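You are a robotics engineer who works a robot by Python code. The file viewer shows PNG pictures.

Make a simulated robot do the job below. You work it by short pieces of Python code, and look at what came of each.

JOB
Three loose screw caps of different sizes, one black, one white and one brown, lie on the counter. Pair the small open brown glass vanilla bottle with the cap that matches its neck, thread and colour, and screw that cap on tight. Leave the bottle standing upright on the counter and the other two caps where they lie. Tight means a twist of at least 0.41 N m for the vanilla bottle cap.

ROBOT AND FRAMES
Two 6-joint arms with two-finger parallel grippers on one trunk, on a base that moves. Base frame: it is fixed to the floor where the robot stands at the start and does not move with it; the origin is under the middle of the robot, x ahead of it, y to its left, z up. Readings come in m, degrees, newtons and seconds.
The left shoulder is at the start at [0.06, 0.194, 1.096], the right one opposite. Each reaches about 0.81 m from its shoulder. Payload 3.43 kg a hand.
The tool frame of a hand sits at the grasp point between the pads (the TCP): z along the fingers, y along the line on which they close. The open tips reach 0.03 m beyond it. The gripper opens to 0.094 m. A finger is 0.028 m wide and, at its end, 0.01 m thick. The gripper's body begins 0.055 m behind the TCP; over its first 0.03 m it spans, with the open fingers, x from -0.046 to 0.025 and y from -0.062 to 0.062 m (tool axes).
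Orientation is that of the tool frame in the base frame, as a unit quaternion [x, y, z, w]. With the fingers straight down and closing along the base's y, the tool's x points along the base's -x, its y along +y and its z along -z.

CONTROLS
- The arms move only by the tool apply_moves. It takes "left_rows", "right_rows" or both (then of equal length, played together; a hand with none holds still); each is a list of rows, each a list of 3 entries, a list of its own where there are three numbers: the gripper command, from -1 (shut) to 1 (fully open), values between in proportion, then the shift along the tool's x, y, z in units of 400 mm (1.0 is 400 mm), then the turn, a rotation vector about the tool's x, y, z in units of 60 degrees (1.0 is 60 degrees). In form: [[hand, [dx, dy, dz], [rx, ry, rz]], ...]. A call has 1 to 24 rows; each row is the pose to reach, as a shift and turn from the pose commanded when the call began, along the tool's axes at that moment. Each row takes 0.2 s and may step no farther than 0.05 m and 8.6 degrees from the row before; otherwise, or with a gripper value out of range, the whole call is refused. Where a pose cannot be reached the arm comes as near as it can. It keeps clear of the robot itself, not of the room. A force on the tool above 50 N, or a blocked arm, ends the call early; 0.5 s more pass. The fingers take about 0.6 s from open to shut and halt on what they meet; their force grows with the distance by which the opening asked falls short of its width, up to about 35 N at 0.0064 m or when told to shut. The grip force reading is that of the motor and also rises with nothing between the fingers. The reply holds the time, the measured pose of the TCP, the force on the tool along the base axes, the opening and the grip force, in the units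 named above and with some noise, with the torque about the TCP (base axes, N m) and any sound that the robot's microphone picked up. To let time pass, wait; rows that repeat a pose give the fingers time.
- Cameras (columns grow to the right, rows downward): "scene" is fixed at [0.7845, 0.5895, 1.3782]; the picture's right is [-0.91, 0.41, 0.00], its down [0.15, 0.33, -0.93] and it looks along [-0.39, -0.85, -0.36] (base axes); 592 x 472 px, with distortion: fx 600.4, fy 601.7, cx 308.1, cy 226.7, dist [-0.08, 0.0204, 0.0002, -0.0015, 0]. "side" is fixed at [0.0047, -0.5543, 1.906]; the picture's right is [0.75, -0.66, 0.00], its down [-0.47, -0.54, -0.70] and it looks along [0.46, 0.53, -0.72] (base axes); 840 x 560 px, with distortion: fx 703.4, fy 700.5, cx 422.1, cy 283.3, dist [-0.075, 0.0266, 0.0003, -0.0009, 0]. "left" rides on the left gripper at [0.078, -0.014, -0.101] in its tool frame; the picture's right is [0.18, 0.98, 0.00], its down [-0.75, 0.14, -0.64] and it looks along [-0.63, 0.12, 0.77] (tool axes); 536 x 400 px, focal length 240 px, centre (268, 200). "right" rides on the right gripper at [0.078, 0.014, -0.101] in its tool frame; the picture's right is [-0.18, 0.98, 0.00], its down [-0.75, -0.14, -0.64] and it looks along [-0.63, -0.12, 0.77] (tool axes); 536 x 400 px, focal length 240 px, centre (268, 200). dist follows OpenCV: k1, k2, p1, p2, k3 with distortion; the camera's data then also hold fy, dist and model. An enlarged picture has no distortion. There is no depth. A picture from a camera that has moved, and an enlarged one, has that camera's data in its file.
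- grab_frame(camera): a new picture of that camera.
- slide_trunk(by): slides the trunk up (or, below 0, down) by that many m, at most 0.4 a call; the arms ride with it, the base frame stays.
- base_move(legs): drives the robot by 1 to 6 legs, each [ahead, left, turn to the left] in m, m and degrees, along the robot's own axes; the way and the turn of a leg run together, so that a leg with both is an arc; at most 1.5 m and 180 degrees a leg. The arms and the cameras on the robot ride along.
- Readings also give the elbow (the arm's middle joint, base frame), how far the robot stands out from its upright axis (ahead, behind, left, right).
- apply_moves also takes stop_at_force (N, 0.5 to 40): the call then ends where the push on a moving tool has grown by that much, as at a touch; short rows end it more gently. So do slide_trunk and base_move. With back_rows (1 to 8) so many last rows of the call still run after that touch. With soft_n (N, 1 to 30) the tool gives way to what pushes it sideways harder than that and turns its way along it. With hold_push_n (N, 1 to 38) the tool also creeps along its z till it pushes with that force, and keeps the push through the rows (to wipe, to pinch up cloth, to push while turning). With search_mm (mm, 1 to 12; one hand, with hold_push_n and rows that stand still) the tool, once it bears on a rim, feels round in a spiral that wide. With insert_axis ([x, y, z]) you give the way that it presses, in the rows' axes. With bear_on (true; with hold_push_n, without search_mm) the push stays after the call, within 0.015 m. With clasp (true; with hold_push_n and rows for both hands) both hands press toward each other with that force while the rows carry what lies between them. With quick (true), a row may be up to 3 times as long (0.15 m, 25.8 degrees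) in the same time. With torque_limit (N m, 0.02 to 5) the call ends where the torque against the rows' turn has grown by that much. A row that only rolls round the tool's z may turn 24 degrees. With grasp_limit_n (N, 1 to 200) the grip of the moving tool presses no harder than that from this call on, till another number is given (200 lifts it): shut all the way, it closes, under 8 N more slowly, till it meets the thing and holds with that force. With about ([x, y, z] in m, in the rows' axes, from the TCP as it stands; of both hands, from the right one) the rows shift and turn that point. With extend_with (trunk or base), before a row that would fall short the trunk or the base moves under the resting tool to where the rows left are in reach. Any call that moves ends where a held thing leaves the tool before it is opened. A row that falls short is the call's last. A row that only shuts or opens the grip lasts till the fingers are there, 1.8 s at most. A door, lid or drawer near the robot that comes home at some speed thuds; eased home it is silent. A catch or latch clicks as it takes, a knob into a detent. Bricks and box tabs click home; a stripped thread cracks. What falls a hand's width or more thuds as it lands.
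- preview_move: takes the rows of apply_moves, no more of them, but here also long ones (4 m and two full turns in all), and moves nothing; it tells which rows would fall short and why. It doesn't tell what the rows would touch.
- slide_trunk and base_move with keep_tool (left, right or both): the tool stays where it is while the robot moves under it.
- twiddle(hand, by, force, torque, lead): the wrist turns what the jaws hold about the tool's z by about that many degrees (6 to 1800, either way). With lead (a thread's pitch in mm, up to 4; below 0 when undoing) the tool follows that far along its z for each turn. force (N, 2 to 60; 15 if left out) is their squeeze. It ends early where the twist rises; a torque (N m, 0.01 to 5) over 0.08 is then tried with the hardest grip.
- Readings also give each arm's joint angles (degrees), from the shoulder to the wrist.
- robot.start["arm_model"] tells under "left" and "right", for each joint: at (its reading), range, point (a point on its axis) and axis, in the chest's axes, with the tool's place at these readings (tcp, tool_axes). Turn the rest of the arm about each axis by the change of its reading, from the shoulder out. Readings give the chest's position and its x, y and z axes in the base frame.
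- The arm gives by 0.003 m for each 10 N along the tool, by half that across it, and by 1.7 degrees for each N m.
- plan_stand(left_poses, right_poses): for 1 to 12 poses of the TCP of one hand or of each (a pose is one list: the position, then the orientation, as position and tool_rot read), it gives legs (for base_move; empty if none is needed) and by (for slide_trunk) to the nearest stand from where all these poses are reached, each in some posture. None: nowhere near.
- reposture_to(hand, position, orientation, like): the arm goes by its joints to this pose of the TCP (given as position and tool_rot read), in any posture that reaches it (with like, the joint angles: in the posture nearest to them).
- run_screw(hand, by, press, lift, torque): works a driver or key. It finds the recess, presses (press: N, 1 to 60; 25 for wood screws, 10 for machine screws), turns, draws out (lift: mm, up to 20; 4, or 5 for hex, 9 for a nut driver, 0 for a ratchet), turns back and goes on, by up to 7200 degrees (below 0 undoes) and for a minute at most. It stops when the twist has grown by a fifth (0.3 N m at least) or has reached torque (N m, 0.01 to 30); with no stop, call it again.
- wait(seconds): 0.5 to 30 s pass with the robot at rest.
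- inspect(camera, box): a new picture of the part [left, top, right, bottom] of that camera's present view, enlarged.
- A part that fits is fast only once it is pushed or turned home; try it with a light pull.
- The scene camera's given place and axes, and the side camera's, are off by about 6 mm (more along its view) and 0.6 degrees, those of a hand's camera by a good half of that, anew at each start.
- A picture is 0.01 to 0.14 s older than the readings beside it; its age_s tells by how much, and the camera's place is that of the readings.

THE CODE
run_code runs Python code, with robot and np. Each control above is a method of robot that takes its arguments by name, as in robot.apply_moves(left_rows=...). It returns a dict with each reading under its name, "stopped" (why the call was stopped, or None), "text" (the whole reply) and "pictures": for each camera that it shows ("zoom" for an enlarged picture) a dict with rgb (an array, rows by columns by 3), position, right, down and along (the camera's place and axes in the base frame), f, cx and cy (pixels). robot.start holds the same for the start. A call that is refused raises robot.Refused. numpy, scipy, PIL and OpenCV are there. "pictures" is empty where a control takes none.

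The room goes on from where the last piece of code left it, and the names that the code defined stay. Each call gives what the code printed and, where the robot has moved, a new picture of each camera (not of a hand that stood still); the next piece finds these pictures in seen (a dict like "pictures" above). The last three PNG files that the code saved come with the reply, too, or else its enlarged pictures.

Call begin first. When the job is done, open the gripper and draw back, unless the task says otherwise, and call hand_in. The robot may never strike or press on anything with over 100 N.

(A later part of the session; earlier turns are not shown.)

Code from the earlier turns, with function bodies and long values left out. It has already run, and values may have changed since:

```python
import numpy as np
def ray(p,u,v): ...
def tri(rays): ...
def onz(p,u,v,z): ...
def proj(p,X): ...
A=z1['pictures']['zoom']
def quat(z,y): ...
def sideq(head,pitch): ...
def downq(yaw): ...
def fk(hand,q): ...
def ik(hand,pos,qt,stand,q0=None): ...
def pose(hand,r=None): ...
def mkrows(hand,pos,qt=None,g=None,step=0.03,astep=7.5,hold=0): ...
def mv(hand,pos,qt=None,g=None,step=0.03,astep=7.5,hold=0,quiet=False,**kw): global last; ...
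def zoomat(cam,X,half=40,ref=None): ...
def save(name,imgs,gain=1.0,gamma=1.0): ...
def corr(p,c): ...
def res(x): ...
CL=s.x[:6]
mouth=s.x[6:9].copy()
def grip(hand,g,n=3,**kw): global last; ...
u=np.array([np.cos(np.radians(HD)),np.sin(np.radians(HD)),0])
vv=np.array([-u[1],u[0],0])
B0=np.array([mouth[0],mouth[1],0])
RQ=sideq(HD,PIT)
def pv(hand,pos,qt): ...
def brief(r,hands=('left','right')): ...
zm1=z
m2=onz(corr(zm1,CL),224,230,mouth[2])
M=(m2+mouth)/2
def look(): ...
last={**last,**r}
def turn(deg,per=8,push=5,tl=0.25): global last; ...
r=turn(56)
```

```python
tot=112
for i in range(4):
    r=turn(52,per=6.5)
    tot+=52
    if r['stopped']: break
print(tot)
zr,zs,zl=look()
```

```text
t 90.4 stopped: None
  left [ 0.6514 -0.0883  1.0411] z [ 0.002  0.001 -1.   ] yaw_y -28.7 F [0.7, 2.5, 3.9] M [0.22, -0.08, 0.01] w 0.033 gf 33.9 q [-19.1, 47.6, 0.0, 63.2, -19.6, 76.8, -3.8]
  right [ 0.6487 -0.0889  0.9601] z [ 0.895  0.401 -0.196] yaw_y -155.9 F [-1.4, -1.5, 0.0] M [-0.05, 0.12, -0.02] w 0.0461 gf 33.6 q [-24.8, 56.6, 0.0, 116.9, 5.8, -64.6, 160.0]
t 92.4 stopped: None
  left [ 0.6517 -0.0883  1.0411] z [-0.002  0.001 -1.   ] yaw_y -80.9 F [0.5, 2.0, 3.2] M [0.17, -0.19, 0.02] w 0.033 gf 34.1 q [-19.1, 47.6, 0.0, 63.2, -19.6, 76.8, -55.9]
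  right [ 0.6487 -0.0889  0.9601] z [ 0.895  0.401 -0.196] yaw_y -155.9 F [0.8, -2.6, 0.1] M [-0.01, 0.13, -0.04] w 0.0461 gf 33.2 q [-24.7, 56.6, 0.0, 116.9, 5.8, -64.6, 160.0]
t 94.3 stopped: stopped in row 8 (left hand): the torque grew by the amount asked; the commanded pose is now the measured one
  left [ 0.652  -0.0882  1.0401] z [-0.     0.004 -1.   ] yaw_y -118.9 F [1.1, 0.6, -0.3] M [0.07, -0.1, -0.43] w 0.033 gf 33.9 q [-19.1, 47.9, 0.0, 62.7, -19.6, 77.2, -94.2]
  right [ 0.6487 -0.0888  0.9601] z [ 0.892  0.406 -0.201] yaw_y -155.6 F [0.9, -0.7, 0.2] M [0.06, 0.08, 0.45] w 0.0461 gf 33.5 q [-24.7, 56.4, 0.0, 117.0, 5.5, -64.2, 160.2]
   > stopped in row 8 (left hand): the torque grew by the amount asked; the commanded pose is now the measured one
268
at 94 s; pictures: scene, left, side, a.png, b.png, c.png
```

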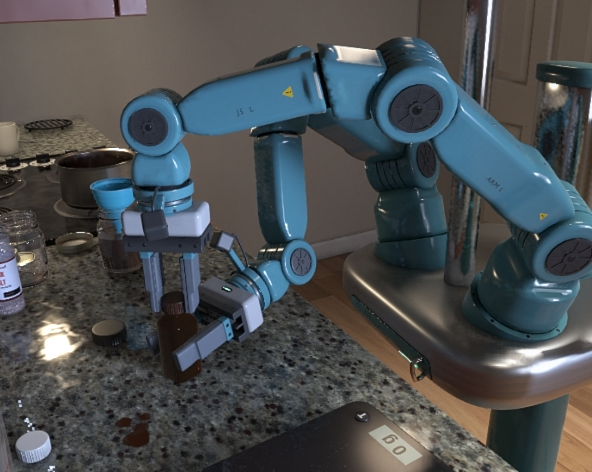

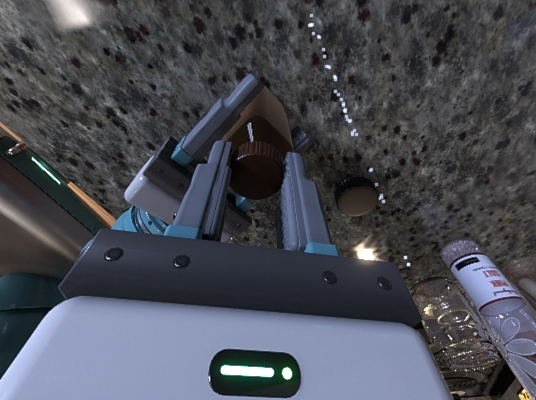

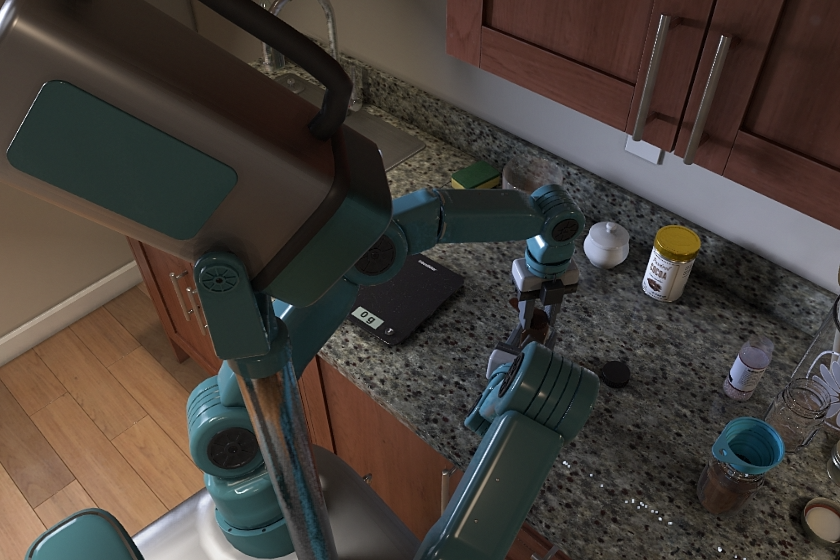

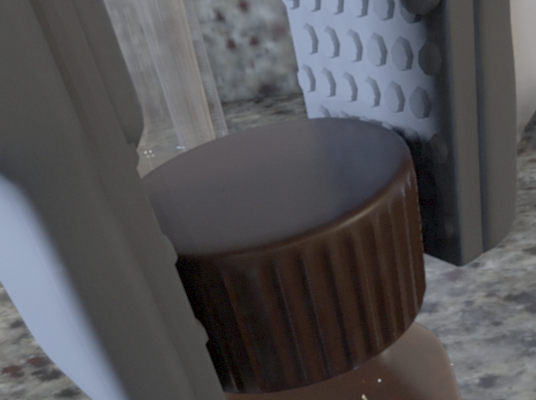

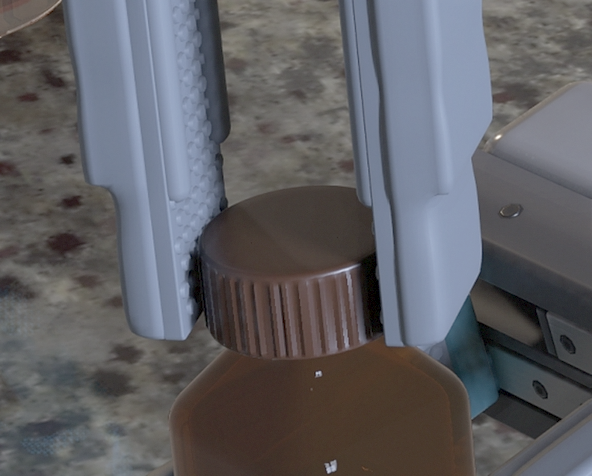

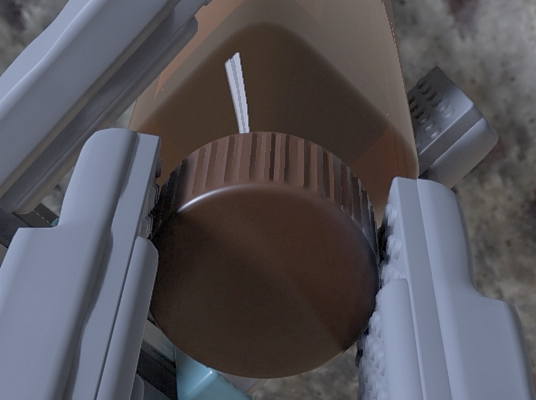

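```python
def step(deg):
    global last
    r=robot.apply_moves(left_rows=[[-1,[0,0,0],[0,0,deg/60]]]*4);last={**last,**r}
    p,R=pose('left');m=R.as_matrix()
    extra=[l for l in r['text'].split('\n') if not any(l.startswith(k) for k in ('time_s','left_','right_','trunk travel','robot x','stands out','chest ','left joints','right joints'))]
    print('yaw %.1f'%((np.degrees(np.arctan2(m[1,1],m[0,1]))-90)),'z',p[2],'LM',r['left_moment'],'RM',r['right_moment'],'LF',r['left_force'],'w',r['right_grip_width'],extra,r['stopped'])
    return r
step(0)
for i in range(5):
    r=step(1.0)
    if abs(r['left_moment'][2])>0.55: break
```

```text
yaw -118.8 z 1.0401 LM [-0.01, -0.07, -0.44] RM [0.03, 0.11, 0.44] LF [-0.3, 0.2, 0.1] w 0.0461 [] None
yaw -118.9 z 1.0401 LM [-0.02, -0.04, -0.38] RM [-0.02, 0.06, 0.41] LF [-0.3, -0.7, 0.3] w 0.0461 [] None
yaw -119.8 z 1.0401 LM [-0.03, -0.06, -0.1] RM [-0.05, 0.08, 0.08] LF [0.1, -0.4, -0.7] w 0.0461 [] None
yaw -120.8 z 1.0401 LM [-0.02, -0.08, 0.21] RM [-0.04, 0.05, -0.2] LF [-1.2, -0.8, -0.1] w 0.0461 [] None
yaw -122.1 z 1.0401 LM [-0.05, -0.08, 0.44] RM [-0.03, 0.06, -0.44] LF [-0.6, -0.4, -0.2] w 0.0461 [] None
yaw -122.8 z 1.04 LM [-0.02, -0.03, 0.47] RM [-0.06, 0.05, -0.46] LF [-1.4, -0.2, 0.3] w 0.0461 [] None
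at 100 s; pictures: scene, left, side
```

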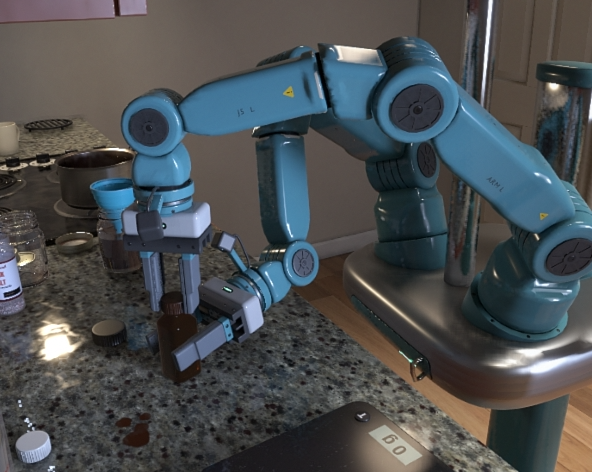

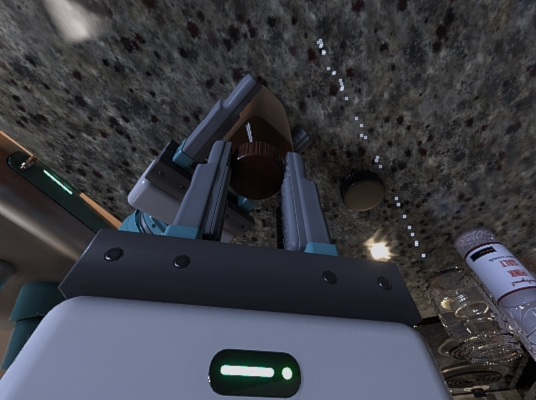

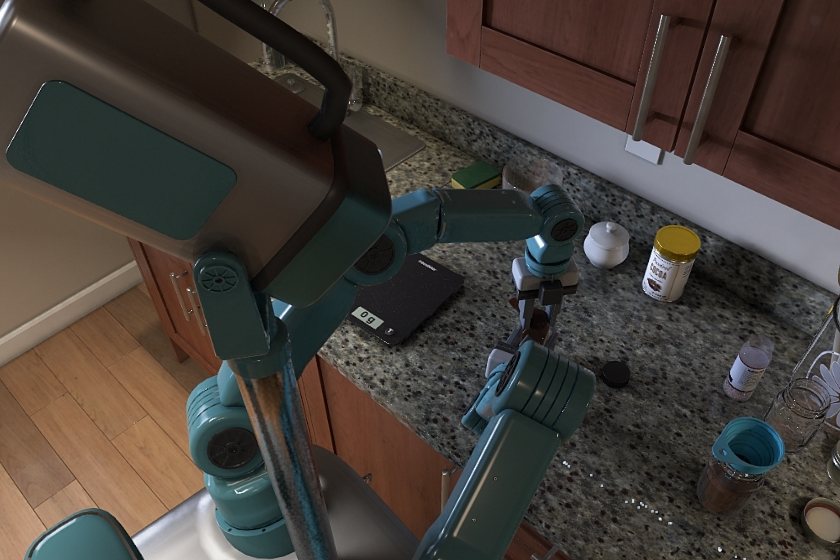

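```python
za=robot.inspect(camera='left',box=[215,125,300,189])['pictures']['zoom']
for i in range(8):
    r=step(1.0)
    if r['left_moment'][2]>=0.57 or r['stopped']: break
zb=robot.inspect(camera='left',box=[215,125,300,189])['pictures']['zoom']
save('a.png',[za,zb],gamma=.55)
zr=robot.inspect(camera='right',box=[150,0,330,134])['pictures']['zoom'];save('b.png',[zr],gamma=.6)
brief(last)
```

```text
yaw -123.8 z 1.04 LM [-0.03, 0.01, 0.51] RM [-0.05, 0.05, -0.49] LF [-0.4, 0.3, -0.3] w 0.0461 [] None
yaw -125.0 z 1.04 LM [0.0, -0.02, 0.49] RM [-0.06, 0.01, -0.53] LF [-0.5, 0.2, 0.2] w 0.0461 [] None
yaw -126.0 z 1.04 LM [-0.04, -0.01, 0.55] RM [-0.02, 0.01, -0.59] LF [0.5, -0.4, -0.5] w 0.0461 [] None
yaw -127.0 z 1.04 LM [-0.02, -0.01, 0.58] RM [-0.05, 0.03, -0.57] LF [-0.5, -0.8, -0.2] w 0.0461 [] None
t 103.7 stopped: None
  left [ 0.6522 -0.0883  1.04  ] z [ 0.002  0.001 -1.   ] yaw_y -127.0 F [-0.5, -0.8, -0.2] M [-0.02, -0.01, 0.58] w 0.033 gf 34.1 q [-19.0, 47.7, 0.0, 63.0, -19.4, 76.7, -102.2]
  right [ 0.6506 -0.0891  0.9602] z [ 0.905  0.376 -0.198] yaw_y -157.4 F [0.7, 0.5, 0.1] M [-0.05, 0.03, -0.57] w 0.0461 gf 33.9 q [-25.6, 56.8, 0.0, 116.7, 8.4, -65.1, 159.4]
at 104 s; pictures: scene, left, side, a.png, b.png
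```

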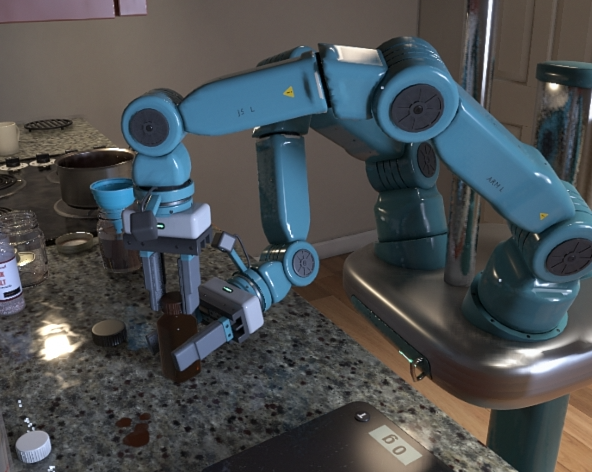

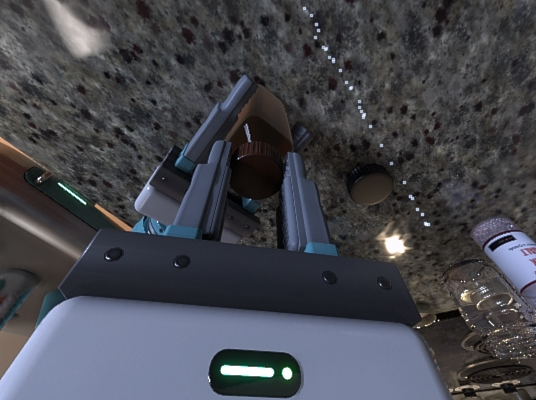

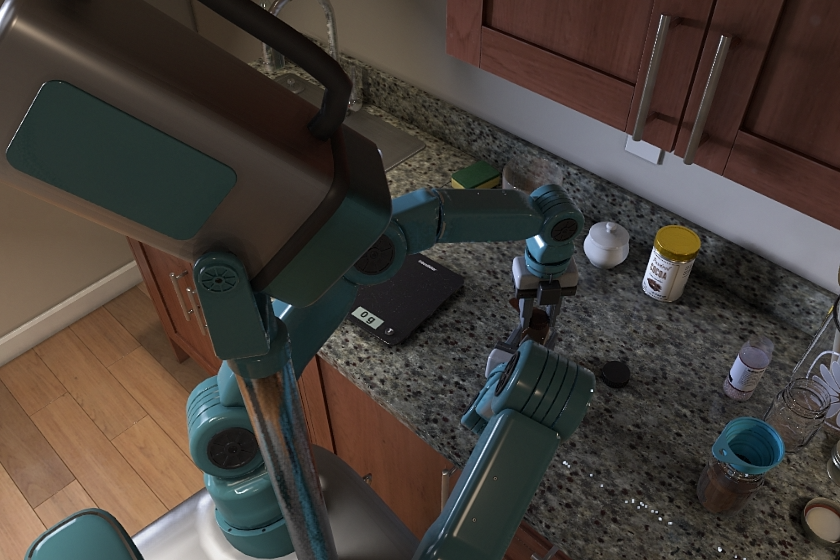

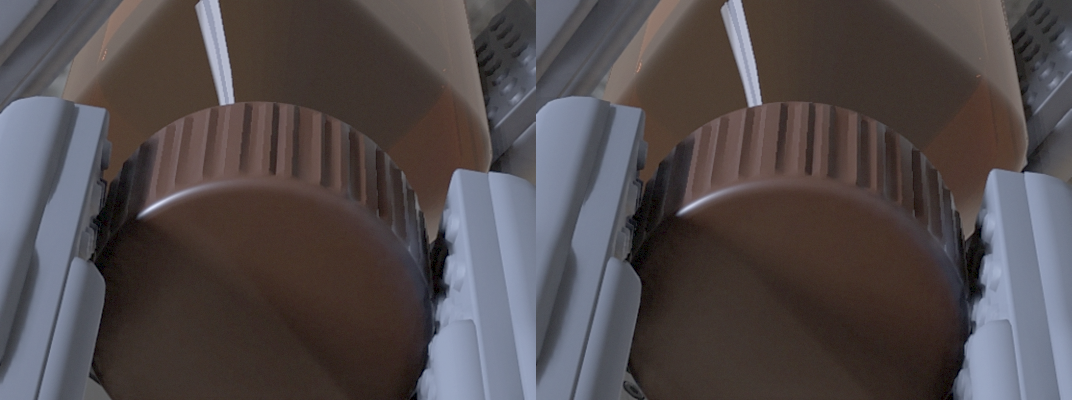

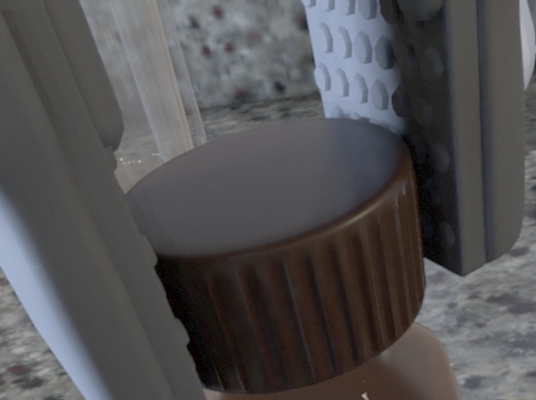

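```python
r=robot.wait(seconds=1.0);last={**last,**r};brief(r)
step(-1.2)
grip('left',0.2,n=4)
p,R=pose('left')
mv('left',[p[0],p[1],1.085],None,step=0.012)
mv('left',[0.56,0.10,1.13],downq(-45),step=0.025)
zr=robot.inspect(camera='right',box=[150,0,330,134])['pictures']['zoom'];save('a.png',[zr],gamma=.6)
zs=zoomat('scene',[M[0]+0.008,M[1],1.005],half=32);save('b.png',[zs],gamma=.6)
```

```text
t 104.7 stopped: None
  left [ 0.6522 -0.0883  1.04  ] z [ 0.002  0.001 -1.   ] yaw_y -127.0 F [0.0, -1.2, -0.5] M [-0.03, 0.02, 0.6] w 0.033 gf 34.0 q [-19.0, 47.7, 0.0, 63.0, -19.4, 76.7, -102.2]
  right [ 0.6506 -0.0891  0.9602] z [ 0.905  0.376 -0.198] yaw_y -157.4 F [0.4, 0.9, 0.2] M [-0.04, 0.04, -0.59] w 0.0461 gf 34.0 q [-25.6, 56.8, 0.0, 116.7, 8.4, -65.1, 159.4]
yaw -126.3 z 1.04 LM [-0.02, -0.03, 0.31] RM [-0.02, 0.01, -0.36] LF [-1.2, 0.0, -0.2] w 0.0461 [] None
t 107.0 stopped: None
  left [ 0.6521 -0.0882  1.04  ] z [ 0.001 -0.002 -1.   ] yaw_y -125.7 F [-0.2, -0.2, -0.9] M [0.01, 0.04, 0.02] w 0.0563 gf 0.2 q [-19.0, 47.7, 0.0, 63.0, -19.4, 76.8, -101.0]
t 108.3 stopped: None
  left [ 0.6524 -0.0889  1.0864] z [ 0.001 -0.002 -1.   ] yaw_y -125.7 F [0.1, 0.5, -1.4] M [0.03, 0.01, 0.0] w 0.0563 gf 0.1 q [-20.7, 47.2, 0.0, 55.2, -18.8, 85.1, -102.2]
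t 110.9 stopped: None
  left [0.5608 0.1028 1.13  ] z [ 0.003  0.001 -1.   ] yaw_y -44.8 F [-0.1, -0.6, 1.4] M [0.01, 0.02, 0.01] w 0.0563 gf 0.1 q [-3.9, 18.0, 0.0, 83.5, -20.4, 80.5, -37.2]
at 111 s; pictures: scene, left, side, a.png, b.png
```

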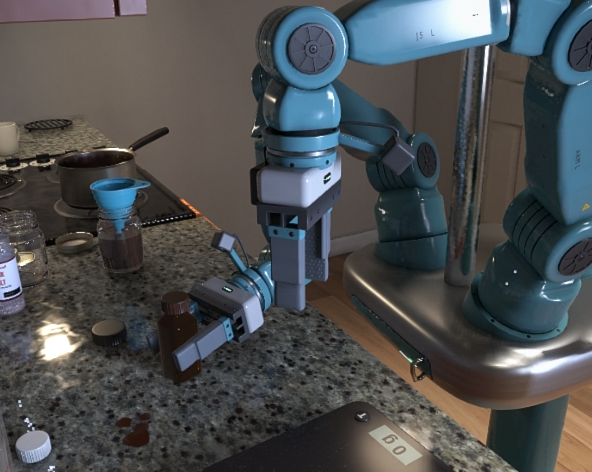

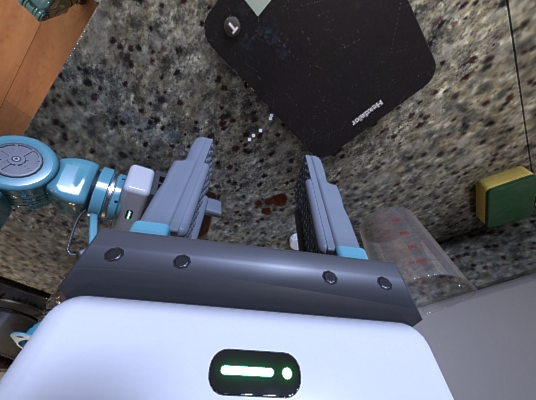

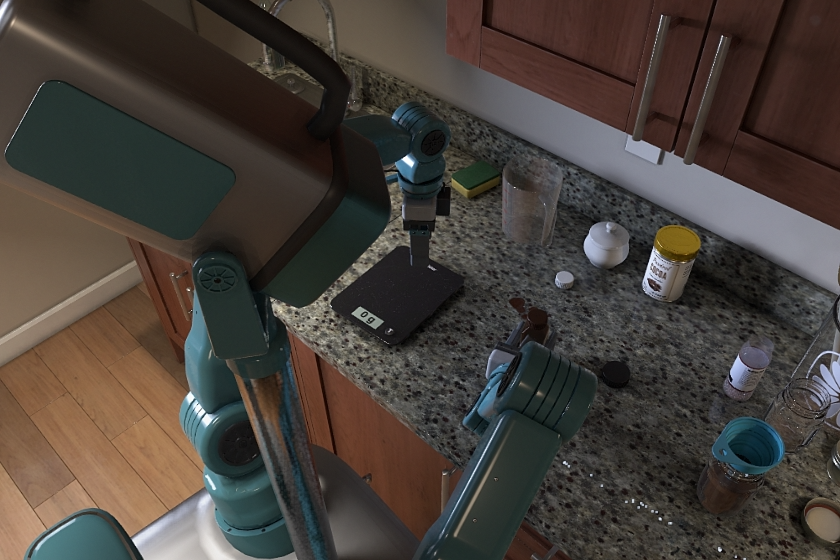

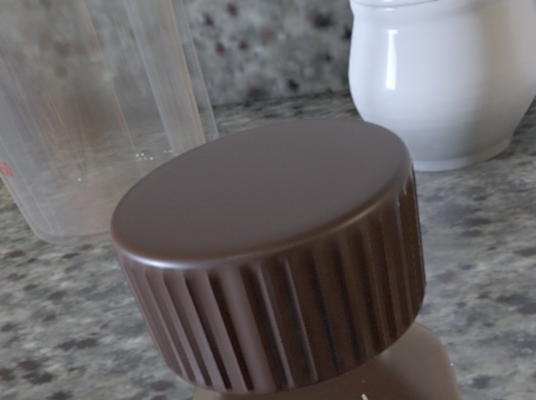

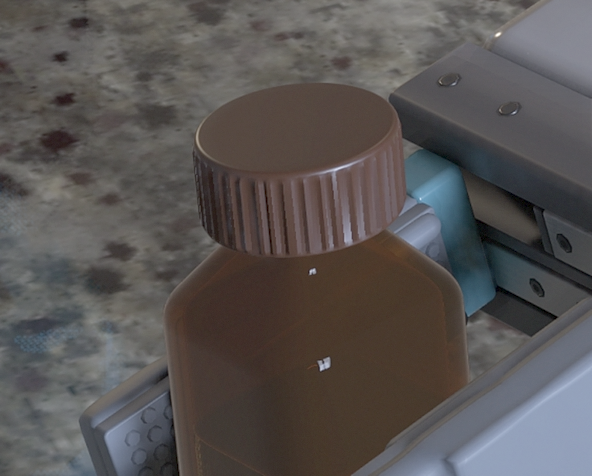

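```python
grip('right',0.15,n=4)
grip('right',1.0,n=3)
p,R=pose('right')
mv('right',p-0.075*u+[0,0,0.015],None,step=0.012)
mv('right',B0-0.10*u-0.06*vv+[0,0,1.07],RQ,step=0.02)
mv('left',[0.50,0.10,1.18],downq(0),g=1.0,step=0.025)
r=robot.wait(seconds=2);last={**last,**r};brief(r)
zs=robot.inspect(camera='scene',box=[0,280,240,472])['pictures']['zoom'];save('a.png',[A,zs],gamma=.8)
zr=zoomat('right',[M[0],M[1],0.975],half=70);save('b.png',[zr],gamma=.7)
```

```text
t 112.1 stopped: None
  right [ 0.6504 -0.0892  0.9602] z [ 0.898  0.394 -0.198] yaw_y -156.3 F [-0.3, -0.3, 0.1] M [0.01, 0.01, 0.0] w 0.0539 gf 0.1 q [-25.0, 56.6, 0.0, 116.8, 6.8, -64.7, 159.8]
t 113.1 stopped: None
  right [ 0.6504 -0.0891  0.9602] z [ 0.899  0.391 -0.198] yaw_y -156.5 F [-0.2, 0.4, -0.2] M [-0.03, -0.03, -0.01] w 0.0942 gf 0.1 q [-25.1, 56.6, 0.0, 116.8, 6.8, -64.7, 159.8]
t 115.0 stopped: None
  right [ 0.582  -0.1222  0.9754] z [ 0.898  0.391 -0.2  ] yaw_y -156.5 F [-1.0, 0.1, 0.4] M [0.0, 0.03, -0.03] w 0.0942 gf 0.0 q [-26.4, 49.8, 0.0, 134.5, 7.7, -75.5, 161.2]
t 116.8 stopped: None
  right [ 0.5865 -0.1835  1.0686] z [ 0.891  0.412 -0.193] yaw_y -155.3 F [-0.2, -0.9, 1.0] M [0.0, 0.02, 0.0] w 0.0942 gf 0.2 q [-20.0, 26.3, 0.0, 139.9, 0.3, -57.4, 161.0]
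t 118.4 stopped: None
  left [0.4995 0.0991 1.1809] z [-0.002  0.002 -1.   ] yaw_y -0.1 F [0.5, -0.1, 0.8] M [0.02, -0.01, 0.05] w 0.0942 gf 0.1 q [-7.4, 6.8, 0.0, 89.0, -20.1, 87.3, 8.9]
t 120.4 stopped: None
  left [0.4994 0.099  1.1806] z [-0.004  0.002 -1.   ] yaw_y -0.2 F [0.5, 0.2, -0.2] M [0.02, 0.04, -0.03] w 0.0942 gf 0.0 q [-7.5, 6.9, 0.0, 89.0, -20.0, 87.3, 8.8]
  right [ 0.5863 -0.1836  1.0687] z [ 0.892  0.409 -0.193] yaw_y -155.4 F [0.2, -0.7, -0.5] M [0.02, 0.01, -0.03] w 0.0942 gf 0.0 q [-20.1, 26.4, 0.0, 139.9, 0.4, -57.5, 161.0]
at 120 s; pictures: scene, right, left, side, a.png, b.png
```

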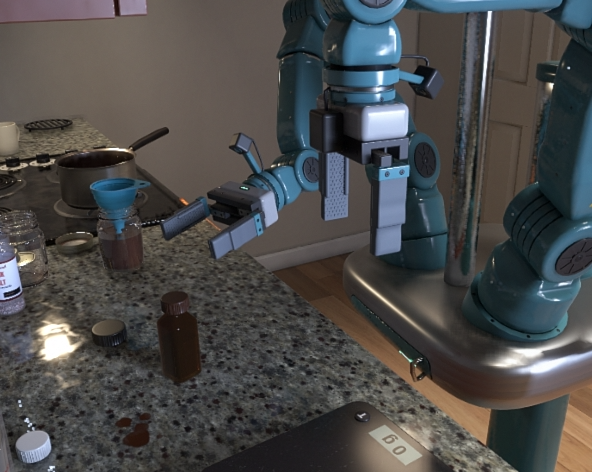

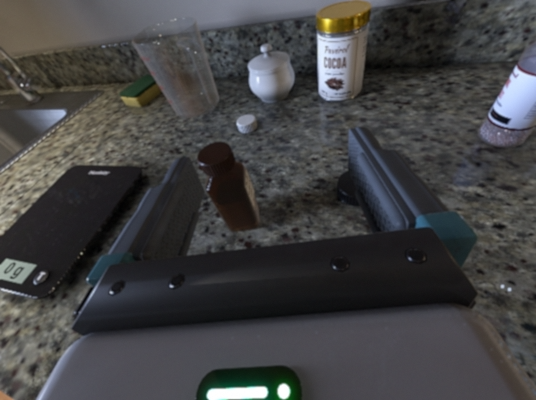

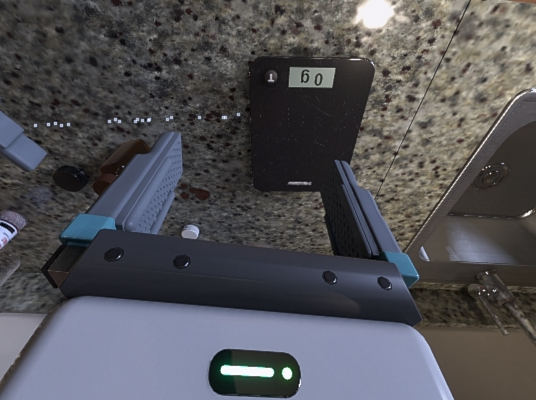

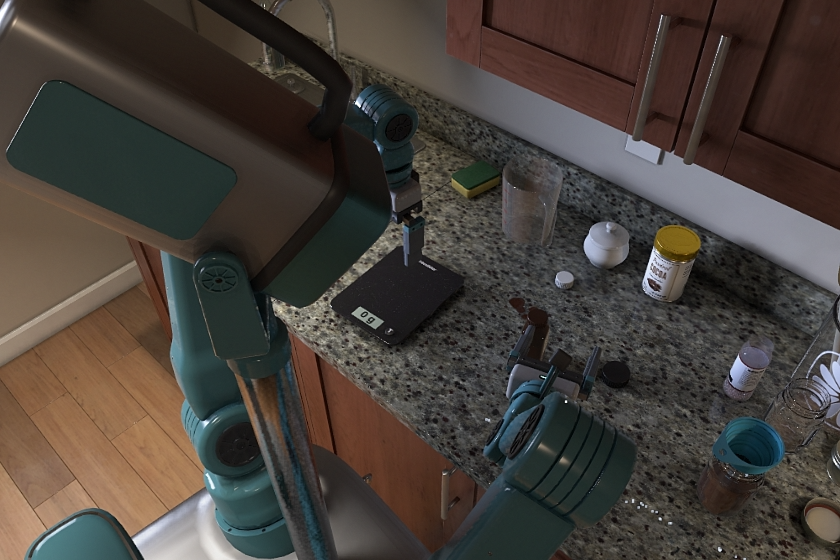

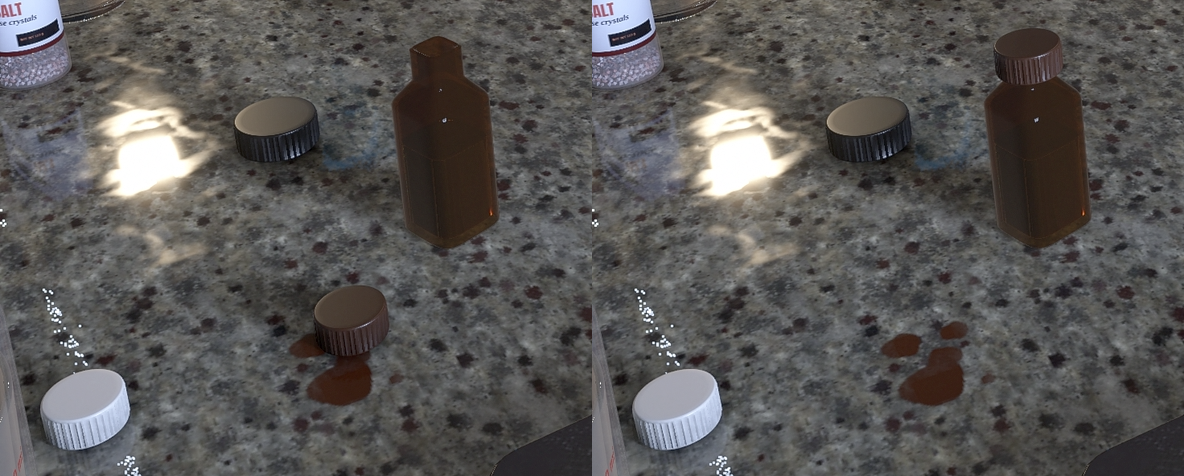

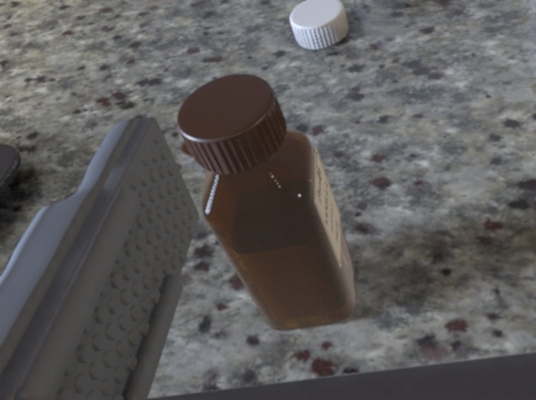

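```python
tgt=np.array([0.56,-0.27,1.17])
print(pv('right',tgt,RQ))
mv('right',tgt,RQ,step=0.025)
```

```text
every row is in reach
t 122.1 stopped: None
  right [ 0.5591 -0.2708  1.1705] z [ 0.893  0.409 -0.188] yaw_y -155.4 F [0.4, 1.0, 0.3] M [0.0, -0.01, -0.01] w 0.0942 gf 0.1 q [-11.5, -1.9, 0.0, 141.2, -15.1, -31.5, 171.1]
at 122 s; pictures: scene, right, side
```

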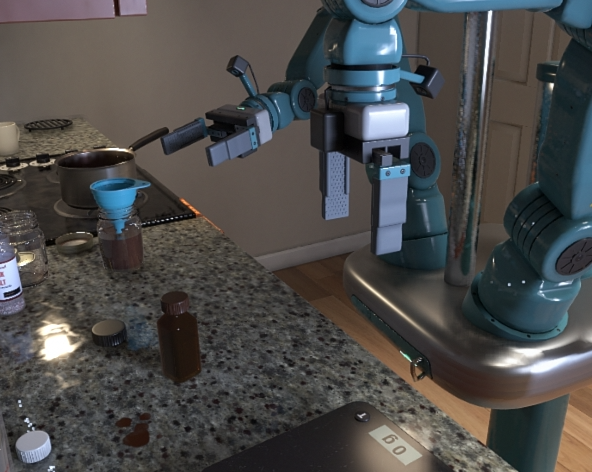

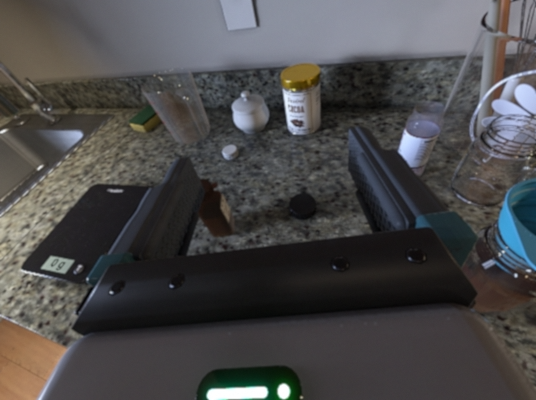

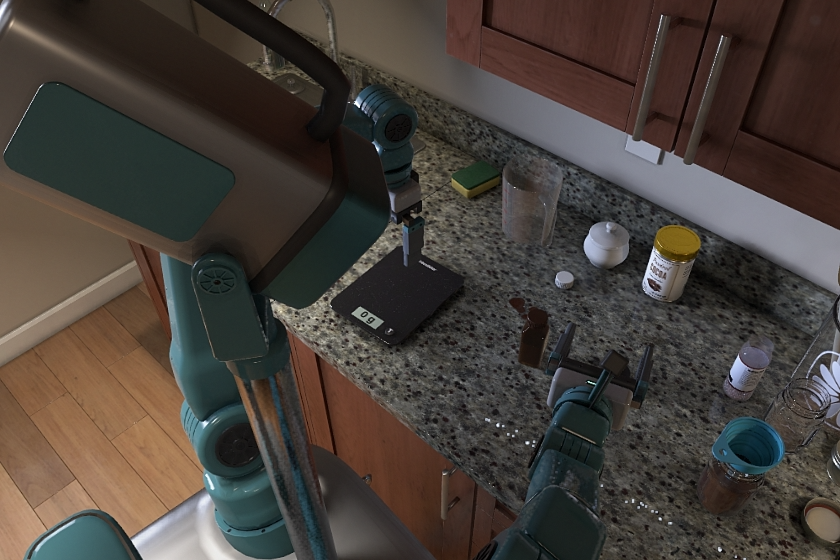

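Request:
hand_in()

```text
Handed in.
```

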